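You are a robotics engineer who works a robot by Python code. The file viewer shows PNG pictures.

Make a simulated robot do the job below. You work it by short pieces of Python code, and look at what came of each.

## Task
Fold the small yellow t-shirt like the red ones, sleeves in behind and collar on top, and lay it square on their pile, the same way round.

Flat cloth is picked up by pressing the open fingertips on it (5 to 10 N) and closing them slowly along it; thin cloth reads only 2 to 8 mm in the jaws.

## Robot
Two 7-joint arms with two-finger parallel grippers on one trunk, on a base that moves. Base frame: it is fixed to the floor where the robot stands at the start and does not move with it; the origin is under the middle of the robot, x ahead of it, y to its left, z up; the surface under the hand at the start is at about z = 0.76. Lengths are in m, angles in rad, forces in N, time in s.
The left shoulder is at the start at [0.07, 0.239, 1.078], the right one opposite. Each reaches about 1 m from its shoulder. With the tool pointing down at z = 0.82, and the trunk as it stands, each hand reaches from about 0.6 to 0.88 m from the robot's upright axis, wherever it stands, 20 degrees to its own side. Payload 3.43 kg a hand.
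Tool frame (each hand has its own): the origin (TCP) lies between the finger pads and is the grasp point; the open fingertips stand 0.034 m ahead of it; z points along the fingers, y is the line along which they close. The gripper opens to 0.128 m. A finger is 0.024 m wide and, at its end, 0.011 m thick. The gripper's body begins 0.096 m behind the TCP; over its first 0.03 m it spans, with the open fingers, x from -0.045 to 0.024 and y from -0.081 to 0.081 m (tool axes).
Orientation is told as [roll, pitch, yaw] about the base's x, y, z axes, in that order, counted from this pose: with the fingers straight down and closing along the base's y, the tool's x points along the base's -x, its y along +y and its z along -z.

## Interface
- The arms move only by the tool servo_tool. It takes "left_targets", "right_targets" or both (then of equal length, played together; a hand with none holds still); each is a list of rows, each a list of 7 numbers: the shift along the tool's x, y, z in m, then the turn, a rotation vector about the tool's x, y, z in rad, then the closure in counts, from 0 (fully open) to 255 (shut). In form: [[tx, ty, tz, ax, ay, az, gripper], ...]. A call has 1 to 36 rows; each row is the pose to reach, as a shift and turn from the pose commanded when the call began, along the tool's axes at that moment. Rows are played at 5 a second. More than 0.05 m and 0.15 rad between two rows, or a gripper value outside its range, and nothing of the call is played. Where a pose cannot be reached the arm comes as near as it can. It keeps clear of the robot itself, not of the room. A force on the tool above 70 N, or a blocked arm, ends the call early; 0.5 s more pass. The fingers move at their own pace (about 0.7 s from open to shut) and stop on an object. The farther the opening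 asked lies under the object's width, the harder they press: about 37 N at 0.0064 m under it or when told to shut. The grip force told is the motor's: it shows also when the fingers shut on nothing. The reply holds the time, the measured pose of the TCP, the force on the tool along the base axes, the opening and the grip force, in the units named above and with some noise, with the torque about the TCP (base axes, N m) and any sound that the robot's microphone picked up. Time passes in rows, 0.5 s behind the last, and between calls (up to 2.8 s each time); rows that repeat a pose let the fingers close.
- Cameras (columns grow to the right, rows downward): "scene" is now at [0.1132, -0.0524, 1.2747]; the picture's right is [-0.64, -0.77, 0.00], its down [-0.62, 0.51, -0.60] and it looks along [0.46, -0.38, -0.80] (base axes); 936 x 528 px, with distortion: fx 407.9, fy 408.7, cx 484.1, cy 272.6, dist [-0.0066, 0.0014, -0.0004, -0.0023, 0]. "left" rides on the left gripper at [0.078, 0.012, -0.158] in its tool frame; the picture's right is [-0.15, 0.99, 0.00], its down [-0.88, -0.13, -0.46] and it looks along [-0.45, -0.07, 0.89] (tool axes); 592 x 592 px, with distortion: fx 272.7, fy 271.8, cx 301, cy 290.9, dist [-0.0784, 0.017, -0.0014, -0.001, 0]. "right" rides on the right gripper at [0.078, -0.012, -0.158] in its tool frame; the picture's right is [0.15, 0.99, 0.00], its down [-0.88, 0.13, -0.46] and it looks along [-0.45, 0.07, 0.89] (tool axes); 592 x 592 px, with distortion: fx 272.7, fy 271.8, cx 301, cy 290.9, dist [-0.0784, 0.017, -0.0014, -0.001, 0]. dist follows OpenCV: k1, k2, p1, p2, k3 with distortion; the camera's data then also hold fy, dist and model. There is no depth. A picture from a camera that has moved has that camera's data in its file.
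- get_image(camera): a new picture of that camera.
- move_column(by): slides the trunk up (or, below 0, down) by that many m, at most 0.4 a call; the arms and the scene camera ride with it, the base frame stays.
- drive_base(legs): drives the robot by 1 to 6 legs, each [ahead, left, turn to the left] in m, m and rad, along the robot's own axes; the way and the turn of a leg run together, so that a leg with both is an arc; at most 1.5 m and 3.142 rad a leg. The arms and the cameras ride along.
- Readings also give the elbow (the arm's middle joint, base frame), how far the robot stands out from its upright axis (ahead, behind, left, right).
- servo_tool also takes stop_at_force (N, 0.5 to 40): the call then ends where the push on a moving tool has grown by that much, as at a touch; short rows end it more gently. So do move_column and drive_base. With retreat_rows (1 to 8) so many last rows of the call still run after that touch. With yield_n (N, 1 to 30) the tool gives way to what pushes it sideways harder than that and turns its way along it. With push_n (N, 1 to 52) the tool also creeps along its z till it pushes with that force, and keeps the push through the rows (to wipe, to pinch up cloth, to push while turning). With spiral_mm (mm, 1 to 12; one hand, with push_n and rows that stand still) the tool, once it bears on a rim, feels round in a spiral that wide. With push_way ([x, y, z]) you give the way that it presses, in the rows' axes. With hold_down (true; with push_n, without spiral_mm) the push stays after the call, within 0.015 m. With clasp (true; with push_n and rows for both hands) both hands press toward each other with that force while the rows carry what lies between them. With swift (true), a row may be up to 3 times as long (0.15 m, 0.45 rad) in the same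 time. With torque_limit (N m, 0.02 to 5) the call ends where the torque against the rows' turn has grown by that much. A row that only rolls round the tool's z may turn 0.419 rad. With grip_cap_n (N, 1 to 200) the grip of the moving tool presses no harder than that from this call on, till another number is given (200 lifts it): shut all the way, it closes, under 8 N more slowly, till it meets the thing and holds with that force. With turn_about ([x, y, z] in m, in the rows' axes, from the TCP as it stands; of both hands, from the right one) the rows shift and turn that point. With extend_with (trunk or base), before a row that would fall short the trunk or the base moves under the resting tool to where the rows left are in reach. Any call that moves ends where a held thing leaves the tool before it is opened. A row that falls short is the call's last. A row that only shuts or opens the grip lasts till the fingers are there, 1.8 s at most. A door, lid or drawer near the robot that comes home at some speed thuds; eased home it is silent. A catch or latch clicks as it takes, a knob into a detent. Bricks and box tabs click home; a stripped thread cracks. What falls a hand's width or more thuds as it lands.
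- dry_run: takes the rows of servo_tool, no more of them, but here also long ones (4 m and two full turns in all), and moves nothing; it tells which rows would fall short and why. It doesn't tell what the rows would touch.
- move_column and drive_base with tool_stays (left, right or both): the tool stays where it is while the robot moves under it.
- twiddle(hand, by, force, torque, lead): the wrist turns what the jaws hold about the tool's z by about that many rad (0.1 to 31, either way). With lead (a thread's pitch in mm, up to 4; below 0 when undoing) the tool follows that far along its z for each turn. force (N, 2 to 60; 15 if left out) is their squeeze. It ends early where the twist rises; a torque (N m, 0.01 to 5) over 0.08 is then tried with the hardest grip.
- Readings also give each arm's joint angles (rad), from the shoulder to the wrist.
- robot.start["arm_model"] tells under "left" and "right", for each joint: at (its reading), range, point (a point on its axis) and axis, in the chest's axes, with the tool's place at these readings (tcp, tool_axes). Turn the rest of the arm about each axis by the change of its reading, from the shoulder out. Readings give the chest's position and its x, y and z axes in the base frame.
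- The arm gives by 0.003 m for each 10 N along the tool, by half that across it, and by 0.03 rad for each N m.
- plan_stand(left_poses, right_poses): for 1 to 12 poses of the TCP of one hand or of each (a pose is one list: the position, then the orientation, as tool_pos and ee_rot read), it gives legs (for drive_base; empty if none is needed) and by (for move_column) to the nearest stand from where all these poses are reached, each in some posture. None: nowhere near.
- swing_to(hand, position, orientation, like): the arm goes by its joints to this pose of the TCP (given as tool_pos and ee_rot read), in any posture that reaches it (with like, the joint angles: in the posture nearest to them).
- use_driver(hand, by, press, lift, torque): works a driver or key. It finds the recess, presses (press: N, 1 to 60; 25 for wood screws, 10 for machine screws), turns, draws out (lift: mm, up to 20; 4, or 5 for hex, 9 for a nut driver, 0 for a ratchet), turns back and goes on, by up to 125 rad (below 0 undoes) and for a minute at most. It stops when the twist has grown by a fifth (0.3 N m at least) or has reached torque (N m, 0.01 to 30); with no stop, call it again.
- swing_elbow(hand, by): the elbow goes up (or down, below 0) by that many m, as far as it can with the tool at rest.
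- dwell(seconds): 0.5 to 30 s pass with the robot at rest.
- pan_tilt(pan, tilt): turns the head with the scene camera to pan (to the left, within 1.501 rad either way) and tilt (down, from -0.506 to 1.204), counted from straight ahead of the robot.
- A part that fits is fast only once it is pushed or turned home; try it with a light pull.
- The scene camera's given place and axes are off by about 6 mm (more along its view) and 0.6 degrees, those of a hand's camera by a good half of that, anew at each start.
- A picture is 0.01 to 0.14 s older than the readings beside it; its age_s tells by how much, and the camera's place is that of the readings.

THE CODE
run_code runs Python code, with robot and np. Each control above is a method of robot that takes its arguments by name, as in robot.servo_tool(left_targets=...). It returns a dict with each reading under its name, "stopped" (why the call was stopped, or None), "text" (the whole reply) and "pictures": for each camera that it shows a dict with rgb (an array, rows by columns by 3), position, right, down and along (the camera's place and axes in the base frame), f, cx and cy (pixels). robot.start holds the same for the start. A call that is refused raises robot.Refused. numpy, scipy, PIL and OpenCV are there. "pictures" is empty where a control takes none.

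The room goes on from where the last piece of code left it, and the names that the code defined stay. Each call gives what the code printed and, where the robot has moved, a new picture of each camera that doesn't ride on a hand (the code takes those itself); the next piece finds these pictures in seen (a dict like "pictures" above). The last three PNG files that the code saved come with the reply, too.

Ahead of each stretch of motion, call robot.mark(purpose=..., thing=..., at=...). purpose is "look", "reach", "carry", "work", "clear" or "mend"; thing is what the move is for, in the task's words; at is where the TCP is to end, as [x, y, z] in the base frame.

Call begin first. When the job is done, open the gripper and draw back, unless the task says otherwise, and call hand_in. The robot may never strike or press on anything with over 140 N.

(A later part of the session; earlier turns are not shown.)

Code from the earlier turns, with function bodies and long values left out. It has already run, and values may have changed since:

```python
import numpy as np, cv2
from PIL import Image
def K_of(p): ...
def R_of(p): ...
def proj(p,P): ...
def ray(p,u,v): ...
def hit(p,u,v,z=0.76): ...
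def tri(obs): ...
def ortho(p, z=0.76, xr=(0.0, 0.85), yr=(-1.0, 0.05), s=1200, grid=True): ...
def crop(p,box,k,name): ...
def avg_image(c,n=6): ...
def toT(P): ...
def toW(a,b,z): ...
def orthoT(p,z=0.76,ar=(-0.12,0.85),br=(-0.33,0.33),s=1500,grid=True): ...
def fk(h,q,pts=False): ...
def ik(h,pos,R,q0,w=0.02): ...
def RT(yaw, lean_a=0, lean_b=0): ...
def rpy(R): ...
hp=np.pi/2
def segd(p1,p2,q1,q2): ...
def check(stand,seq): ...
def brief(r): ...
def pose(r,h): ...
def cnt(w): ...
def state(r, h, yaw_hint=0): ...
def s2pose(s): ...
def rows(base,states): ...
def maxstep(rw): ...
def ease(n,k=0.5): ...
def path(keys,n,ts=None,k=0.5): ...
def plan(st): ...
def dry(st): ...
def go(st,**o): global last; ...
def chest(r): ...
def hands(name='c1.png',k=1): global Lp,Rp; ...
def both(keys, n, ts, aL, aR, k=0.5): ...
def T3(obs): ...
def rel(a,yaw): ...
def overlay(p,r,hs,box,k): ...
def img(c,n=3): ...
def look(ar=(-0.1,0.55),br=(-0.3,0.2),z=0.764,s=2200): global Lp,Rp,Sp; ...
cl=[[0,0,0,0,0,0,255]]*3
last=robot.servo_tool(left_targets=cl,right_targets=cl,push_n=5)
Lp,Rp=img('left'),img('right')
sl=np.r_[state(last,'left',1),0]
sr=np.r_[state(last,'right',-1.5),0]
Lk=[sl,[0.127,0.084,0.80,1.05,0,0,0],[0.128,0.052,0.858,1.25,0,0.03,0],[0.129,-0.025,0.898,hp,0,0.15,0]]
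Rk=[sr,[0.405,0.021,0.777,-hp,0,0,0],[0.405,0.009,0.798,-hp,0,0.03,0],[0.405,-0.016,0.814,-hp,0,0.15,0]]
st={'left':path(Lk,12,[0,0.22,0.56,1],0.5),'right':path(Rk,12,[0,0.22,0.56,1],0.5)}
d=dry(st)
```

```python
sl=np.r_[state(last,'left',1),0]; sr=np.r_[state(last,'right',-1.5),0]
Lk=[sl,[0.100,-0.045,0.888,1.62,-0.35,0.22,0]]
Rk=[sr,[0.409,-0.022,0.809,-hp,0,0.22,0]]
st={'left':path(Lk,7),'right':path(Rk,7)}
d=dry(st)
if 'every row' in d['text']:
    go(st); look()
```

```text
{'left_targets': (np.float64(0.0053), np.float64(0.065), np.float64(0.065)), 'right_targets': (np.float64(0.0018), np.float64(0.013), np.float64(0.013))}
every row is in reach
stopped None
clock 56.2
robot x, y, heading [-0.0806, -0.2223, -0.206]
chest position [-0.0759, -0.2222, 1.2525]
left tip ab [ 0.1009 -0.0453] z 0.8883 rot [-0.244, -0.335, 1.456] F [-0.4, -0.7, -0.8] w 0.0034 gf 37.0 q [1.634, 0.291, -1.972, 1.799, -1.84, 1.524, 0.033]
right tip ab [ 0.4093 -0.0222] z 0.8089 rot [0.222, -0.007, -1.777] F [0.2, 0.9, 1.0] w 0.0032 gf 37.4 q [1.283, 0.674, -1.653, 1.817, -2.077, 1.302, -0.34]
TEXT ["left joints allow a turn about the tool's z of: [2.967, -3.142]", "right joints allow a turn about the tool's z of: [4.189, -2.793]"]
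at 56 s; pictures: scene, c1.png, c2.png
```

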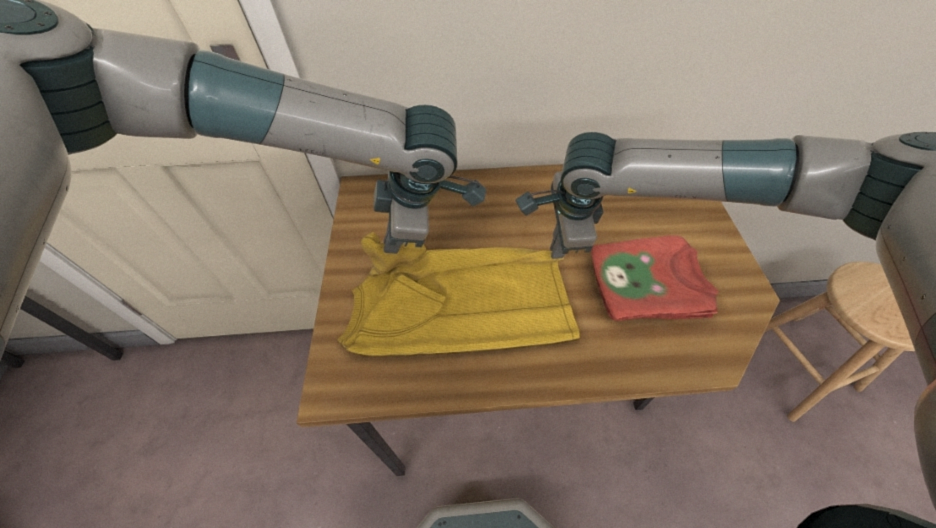

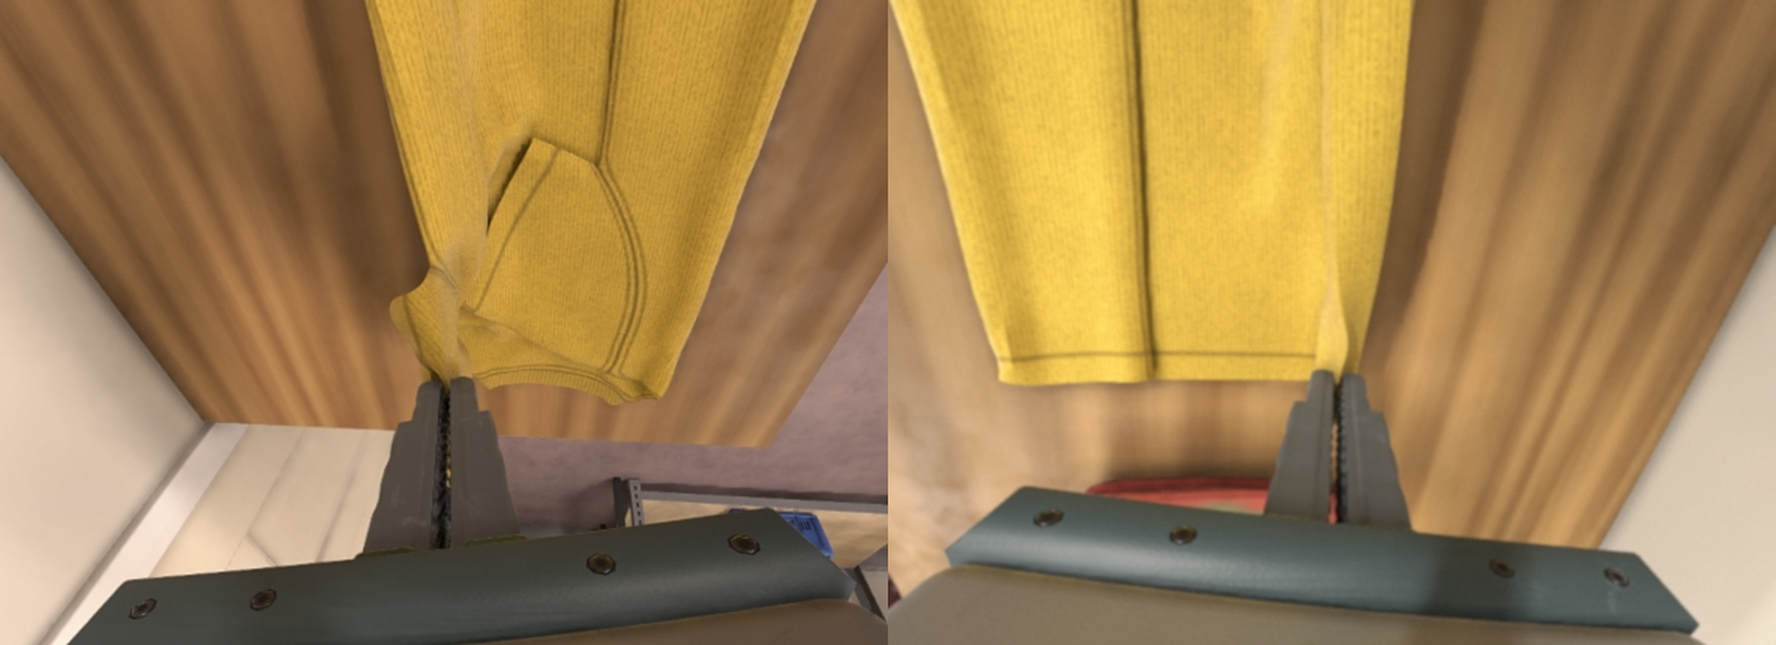

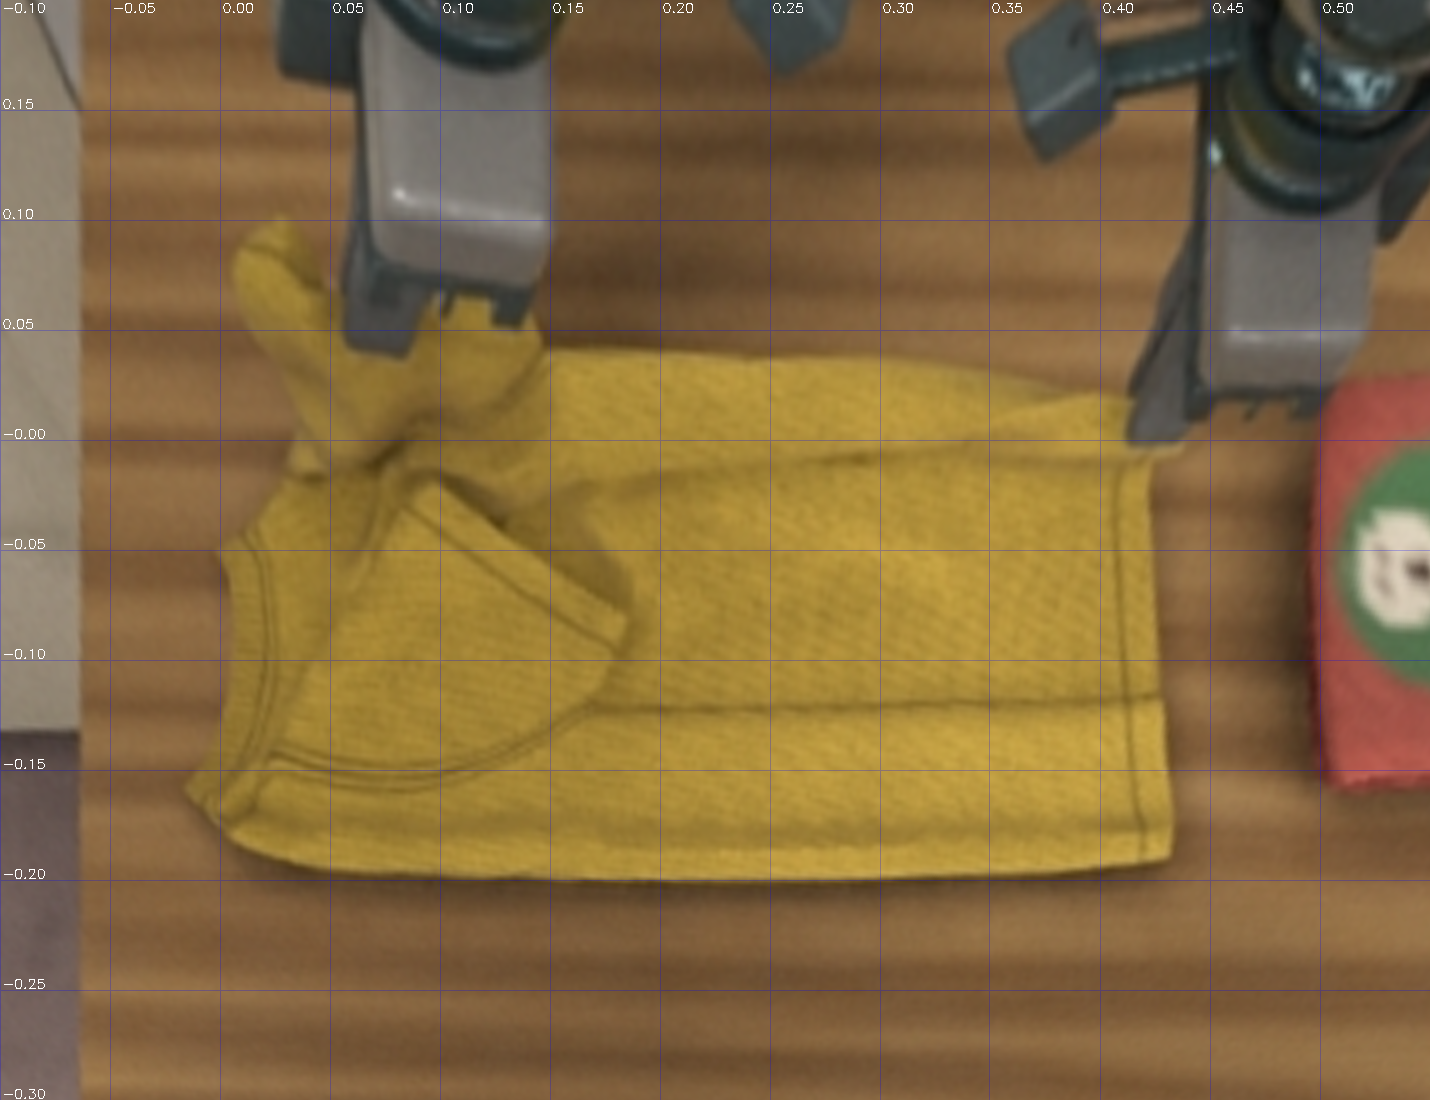

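```python
sl=np.r_[state(last,'left',1.5),0]; sr=np.r_[state(last,'right',-1.5),0]
Lk=[sl,[0.100,-0.100,0.846,1.8,-0.32,0.38,0],[0.101,-0.126,0.786,1.98,-0.25,0.5,0]]
Rk=[sr,[0.409,-0.037,0.797,-hp,0,0.45,0],[0.409,-0.042,0.778,-hp,0,0.65,0]]
st={'left':path(Lk,11,[0,0.52,1]),'right':path(Rk,11,[0,0.52,1])}
d=dry(st)
if 'every row' in d['text']:
    go(st); look()
```

```text
{'left_targets': (np.float64(0.0157), np.float64(0.059), np.float64(0.059)), 'right_targets': (np.float64(0.0056), np.float64(0.05), np.float64(0.05))}
every row is in reach
stopped None
clock 59.1
robot x, y, heading [-0.0806, -0.2223, -0.206]
chest position [-0.0768, -0.2221, 1.2531]
left tip ab [ 0.1007 -0.126 ] z 0.7854 rot [-0.558, -0.031, 1.777] F [-0.6, -0.9, 0.7] w 0.0032 gf 37.0 q [1.384, 0.323, -2.11, 2.11, -2.433, 1.606, 0.84]
right tip ab [ 0.409  -0.0426] z 0.7781 rot [0.648, 0.003, -1.775] F [0.3, 0.3, 1.4] w 0.0032 gf 36.7 q [1.086, 0.747, -1.731, 2.068, -2.806, 1.288, 0.028]
TEXT ["left joints allow a turn about the tool's z of: [4.189, -2.793]", "right joints allow a turn about the tool's z of: [3.316, -3.665]"]
at 61 s; pictures: scene, c1.png, c2.png
```

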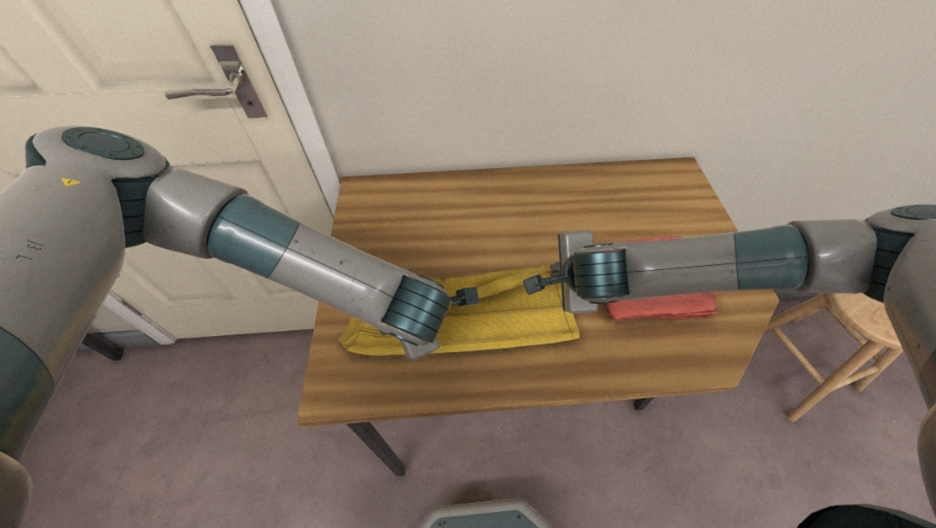

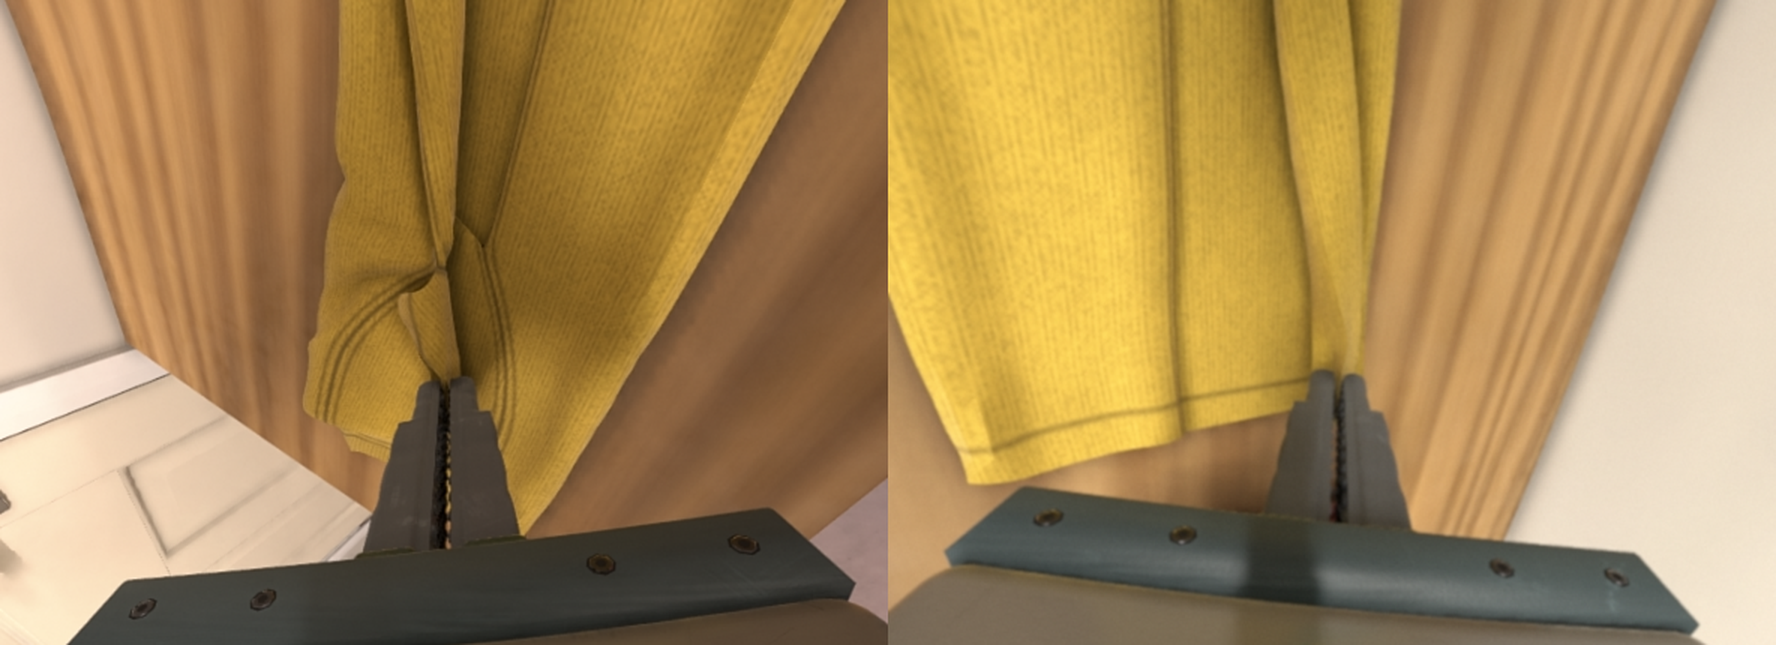

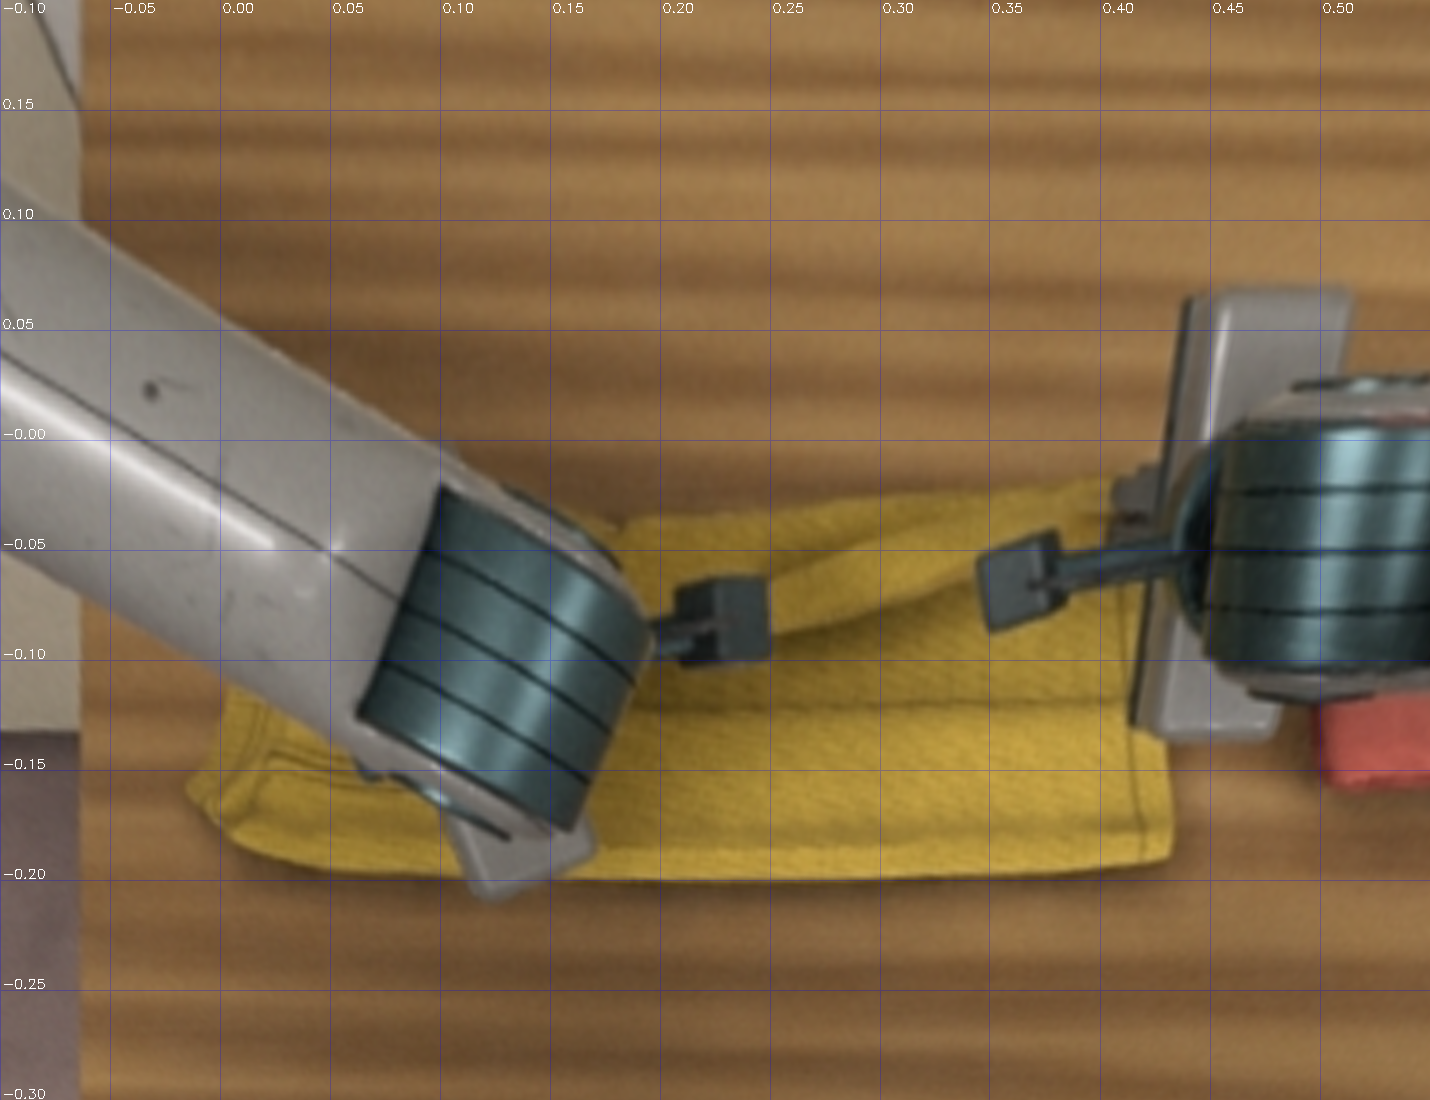

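```python
crop(Lp,(170,0,470,340),4,'c1.png'); crop(Rp,(150,0,450,300),4,'c2.png')
Image.fromarray(np.hstack([orthoT(Lp,0.772,(-0.03,0.32),(-0.25,0.05),2400),orthoT(Rp,0.772,(0.15,0.47),(-0.25,0.05),2400)])).save('c3.png')
for q in (Lp,Rp,Sp): print(toT(q['position']),q['position'][2])
```

```text
[ 0.22077366 -0.19467049] 0.94
[ 0.33237152 -0.16897679] 0.9245
[ 0.22583508 -0.51906875] 1.4486
at 61 s; pictures: c1.png, c2.png, c3.png
```

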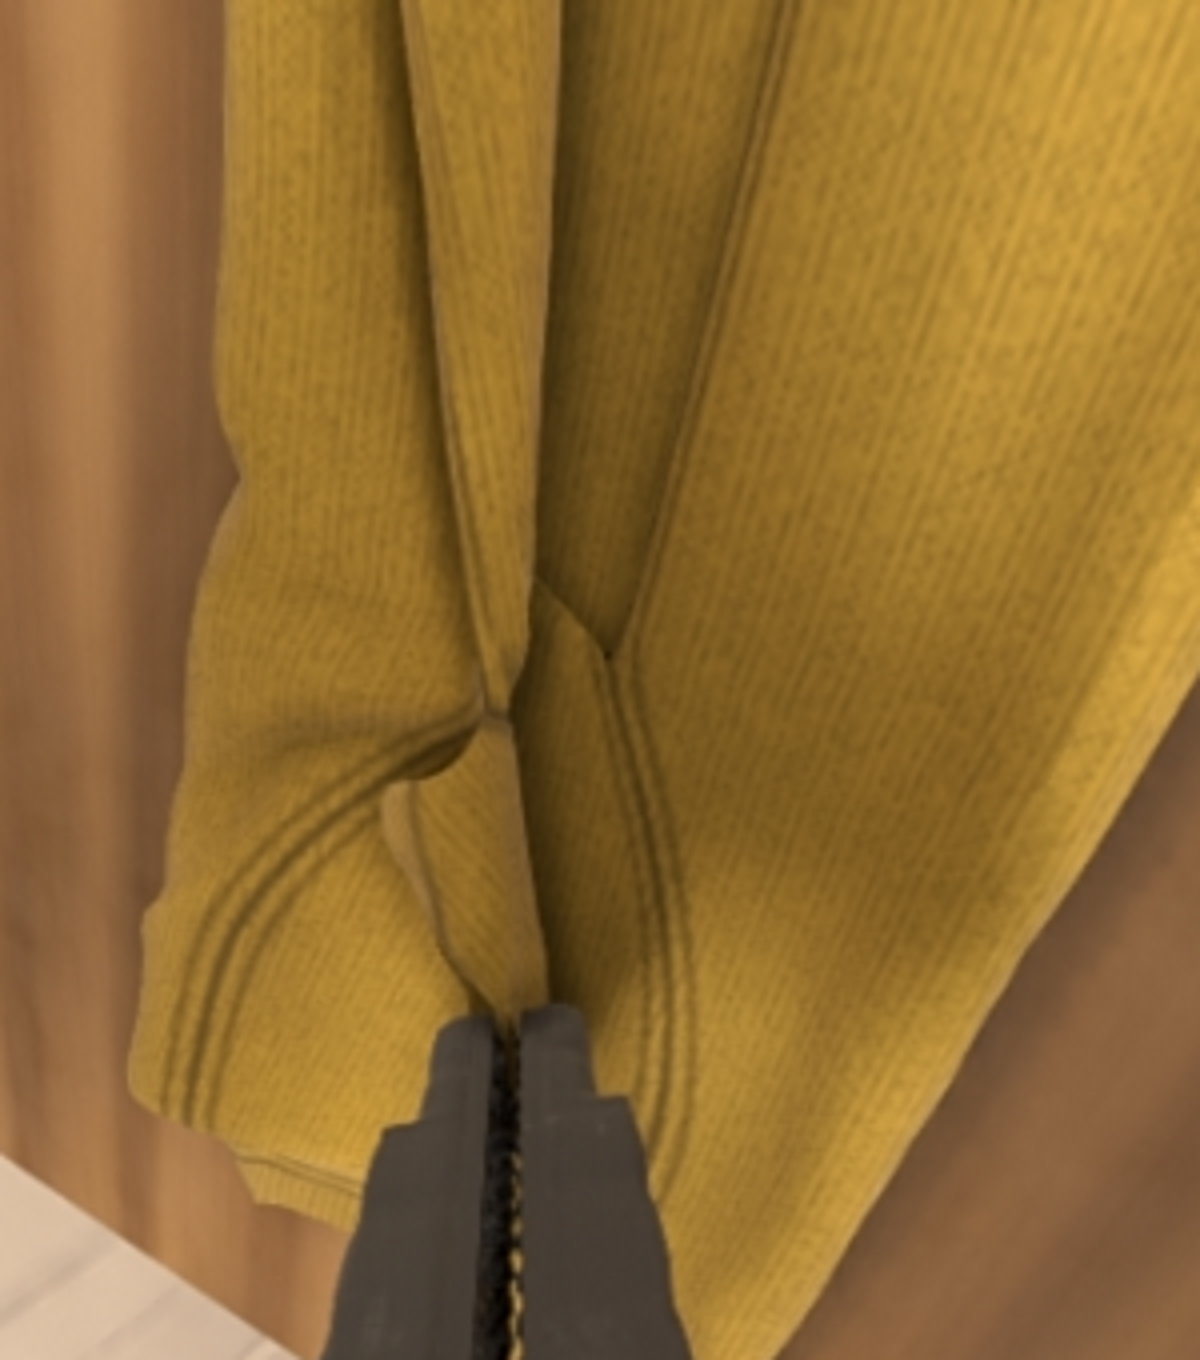

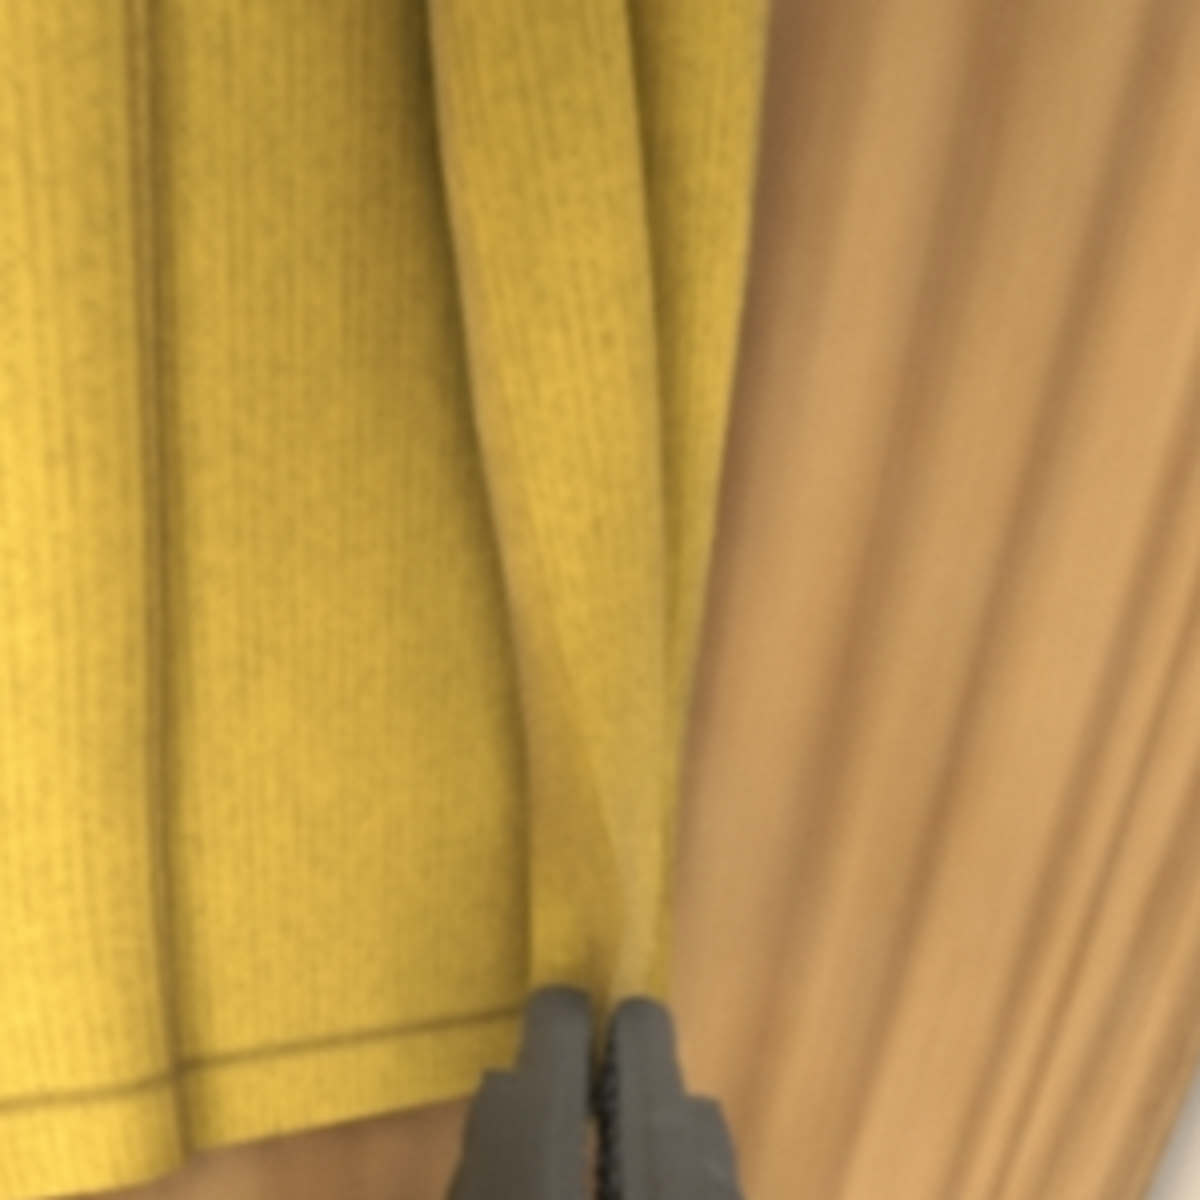

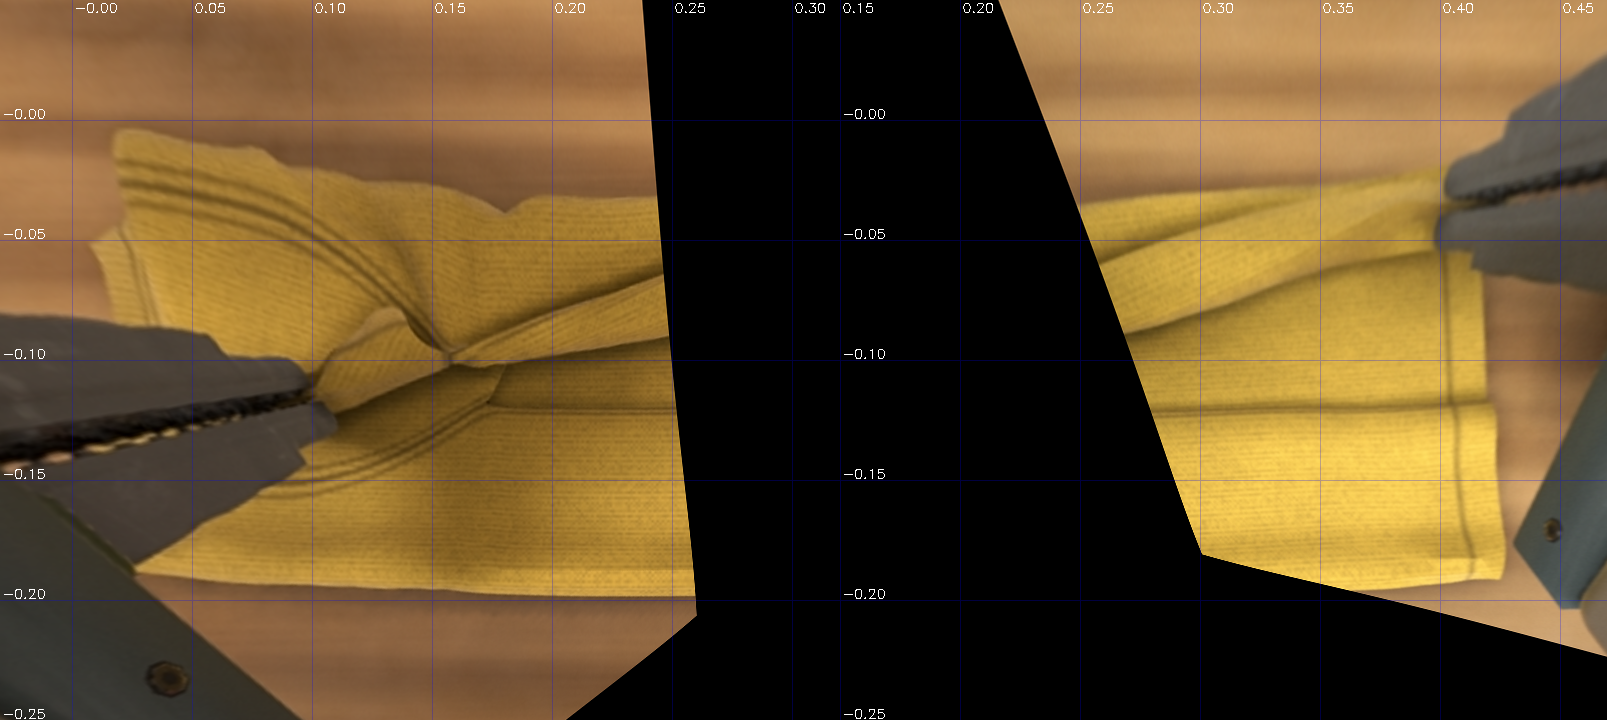

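```python
sl=np.r_[state(last,'left',1.5),0]; sr=np.r_[state(last,'right',-1.5),0]
st={'left':path([sl,[0.099,-0.106,0.782,1.98,-0.25,0.52,0]],5),'right':path([sr,[0.4095,-0.033,0.775,-hp,0,0.65,0]],5)}
go(st); look()
Image.fromarray(np.hstack([orthoT(Lp,0.772,(-0.03,0.32),(-0.25,0.05),2400),orthoT(Rp,0.772,(0.15,0.47),(-0.25,0.05),2400)])).save('c3.png')
```

```text
stopped None
clock 64.3
robot x, y, heading [-0.0806, -0.2223, -0.206]
chest position [-0.0767, -0.222, 1.2531]
left tip ab [ 0.0988 -0.1056] z 0.7823 rot [-0.576, -0.024, 1.775] F [-0.7, 0.2, 0.6] w 0.0032 gf 37.5 q [1.388, 0.328, -2.112, 2.065, -2.452, 1.574, 0.808]
right tip ab [ 0.4093 -0.0327] z 0.7751 rot [0.655, 0.003, -1.782] F [0.3, 0.6, 1.4] w 0.0032 gf 36.9 q [1.084, 0.738, -1.726, 2.039, -2.808, 1.274, 0.024]
TEXT ["left joints allow a turn about the tool's z of: [4.189, -2.793]", "right joints allow a turn about the tool's z of: [3.316, -3.665]"]
at 64 s; pictures: scene, c1.png, c2.png, c3.png
```

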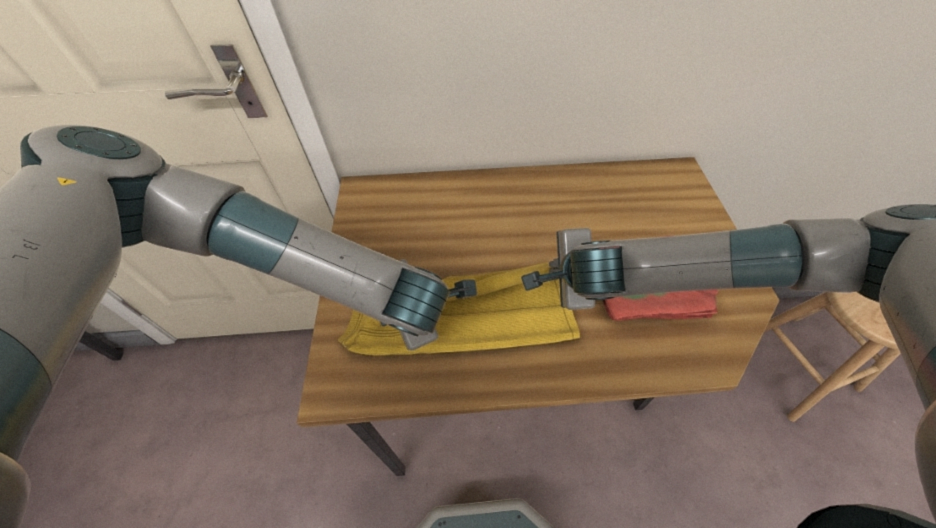

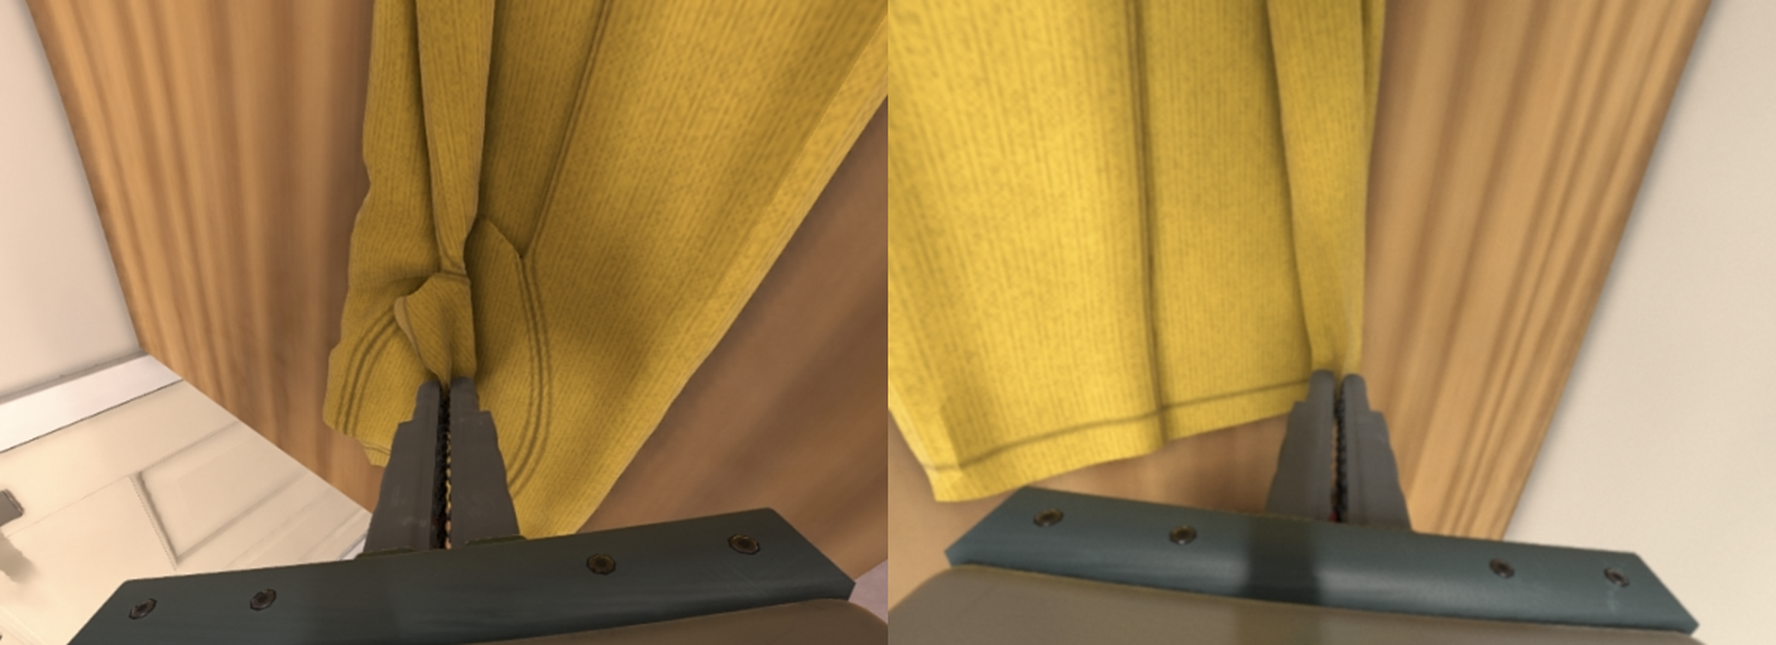

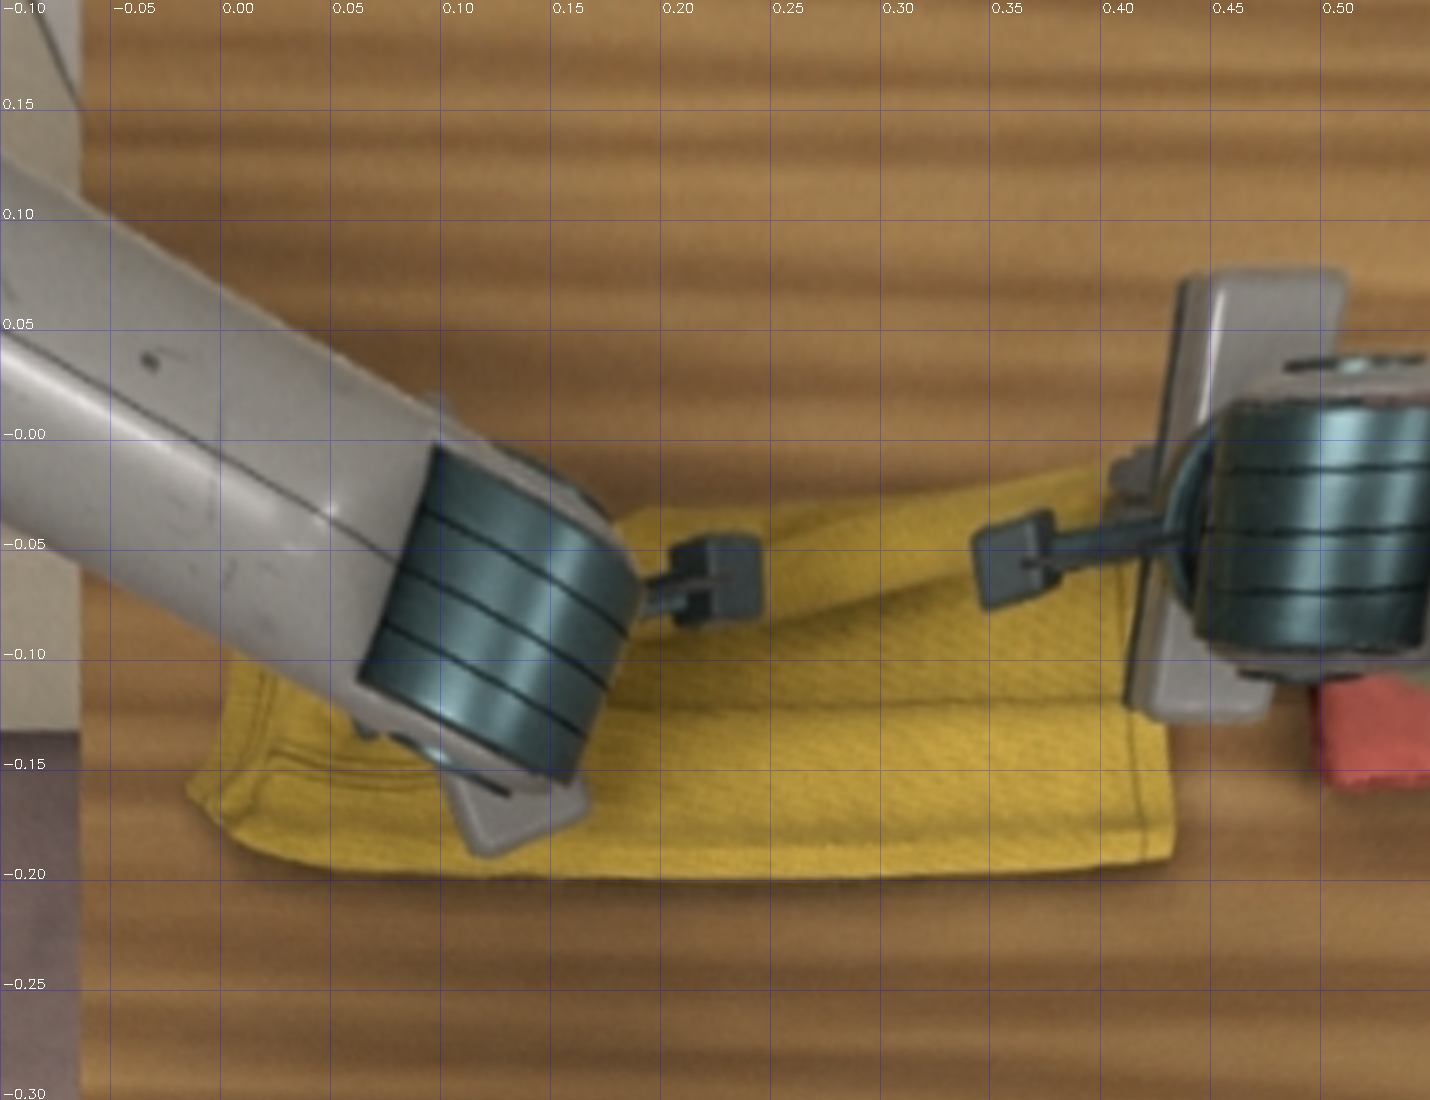

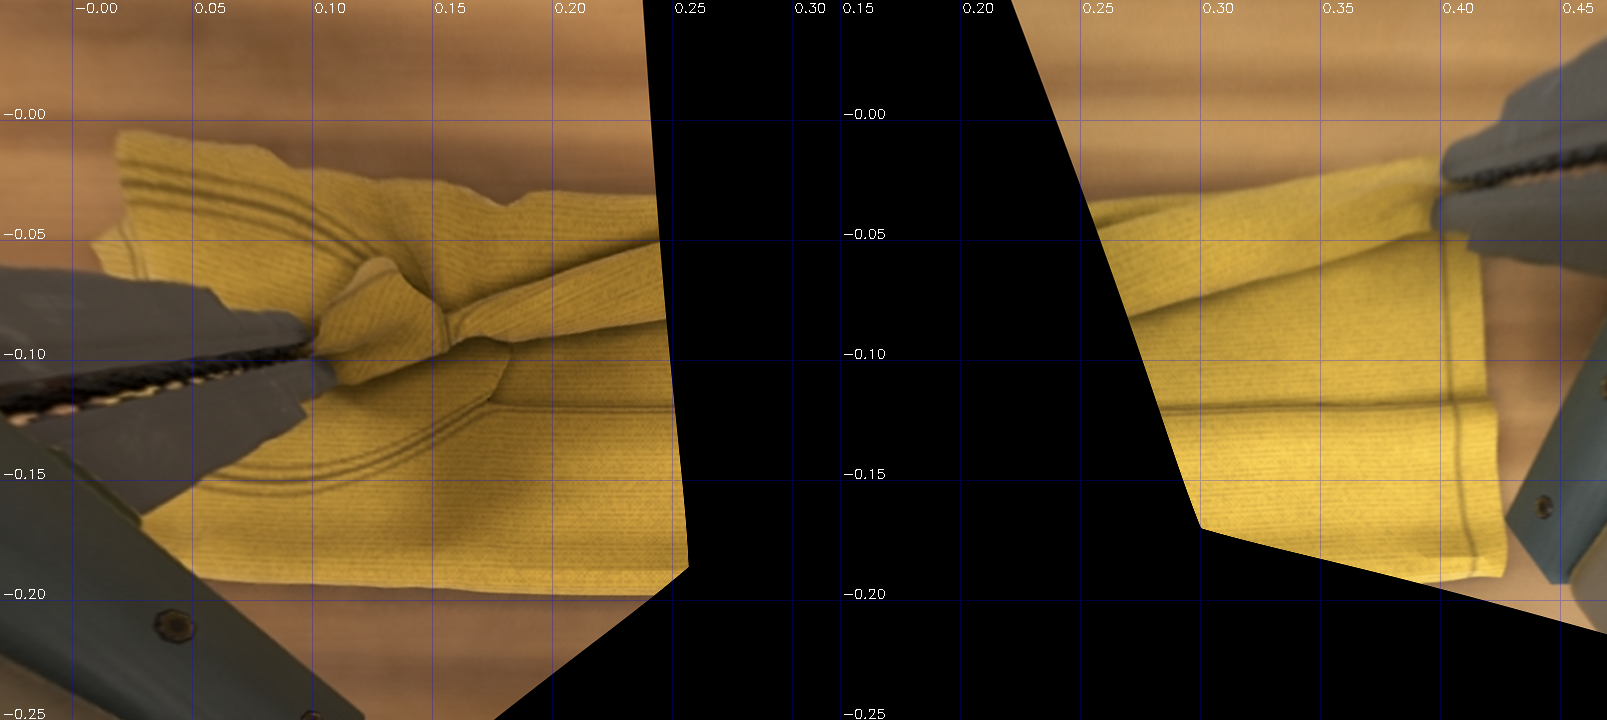

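```python
sl=np.r_[state(last,'left',1.5),0]; sr=np.r_[state(last,'right',-1.5),0]
l1=[0.099,-0.130,0.781,1.98,-0.25,0.52,0]; r1=[0.4095,-0.047,0.776,-hp,0,0.64,0]
rl=[[0.099,-0.132,0.784,1.98,-0.25,0.52,0.018],[0.100,-0.136,0.790,1.98,-0.25,0.51,0.028],[0.103,-0.146,0.803,1.98,-0.24,0.49,0.03]]
rr=[[0.4095,-0.050,0.779,-hp,0,0.64,0.018],[0.4095,-0.056,0.785,-hp,0,0.63,0.028],[0.4095,-0.068,0.797,-hp,0,0.60,0.03]]
gl=[0.13,-0.112,0.89,hp,0.75,0,0.11]; gr=[0.40,-0.11,0.87,-np.pi,0,0,0.042]
st={'left':np.vstack([path([sl,l1],4),rl,path([rl[-1],[0.108,-0.155,0.845,1.9,-0.08,0.40,0.04],gl],14,[0,0.22,1],0.4)]),
    'right':np.vstack([path([sr,r1],4),rr,path([rr[-1],[0.408,-0.092,0.835,-1.8,0,0.5,0.035],gr],14,[0,0.2,1],0.15)])}
d=dry(st)
```

```text
{'left_targets': (np.float64(0.0166), np.float64(0.101), np.float64(0.101)), 'right_targets': (np.float64(0.0169), np.float64(0.141), np.float64(0.142))}
every row is in reach
at 64 s; pictures: scene
```

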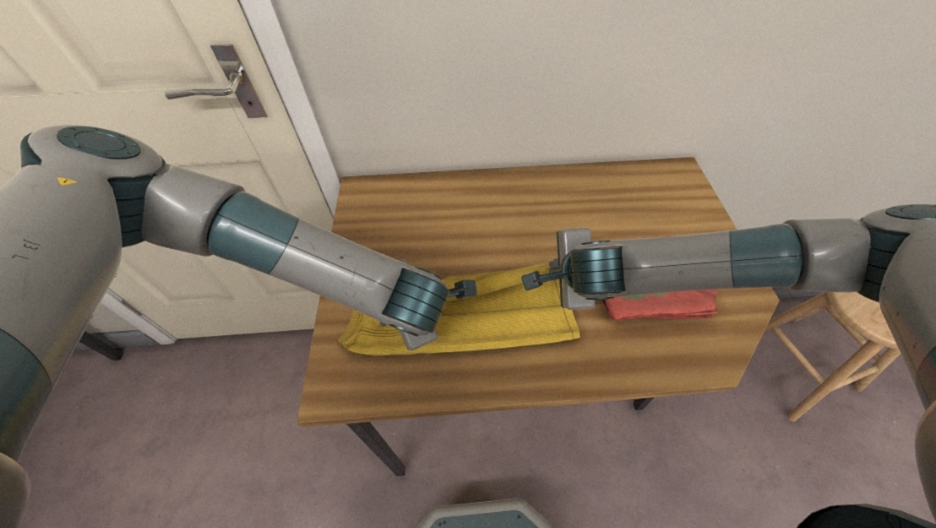

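```python
robot.mark(purpose='clear',thing='yellow t-shirt, second side',at=s2pose(st['left'][11])[0].tolist())
full=st
go({h:full[h][:12] for h in full}); look()
Image.fromarray(np.hstack([orthoT(Lp,0.772,(-0.03,0.32),(-0.25,0.05),2400),orthoT(Rp,0.772,(0.15,0.47),(-0.25,0.05),2400)])).save('c3.png')
```

```text
stopped None
clock 67.5
robot x, y, heading [-0.0806, -0.2223, -0.206]
chest position [-0.0767, -0.2219, 1.2543]
left tip ab [ 0.1106 -0.1552] z 0.8553 rot [-0.339, 0.117, 1.634] F [-0.2, 0.2, 0.0] w 0.0464 gf 0.0 q [1.508, 0.525, -1.99, 2.306, -2.283, 1.375, 0.649]
right tip ab [ 0.4068 -0.0976] z 0.8460 rot [0.382, 0.169, -2.178] F [0.5, 0.3, 1.0] w 0.038 gf 0.0 q [1.138, 0.78, -1.539, 2.225, -2.4, 1.496, 0.333]
TEXT ["left joints allow a turn about the tool's z of: [4.014, -2.967]", "right joints allow a turn about the tool's z of: [3.491, -4.014]"]
at 68 s; pictures: scene, c1.png, c2.png, c3.png
```

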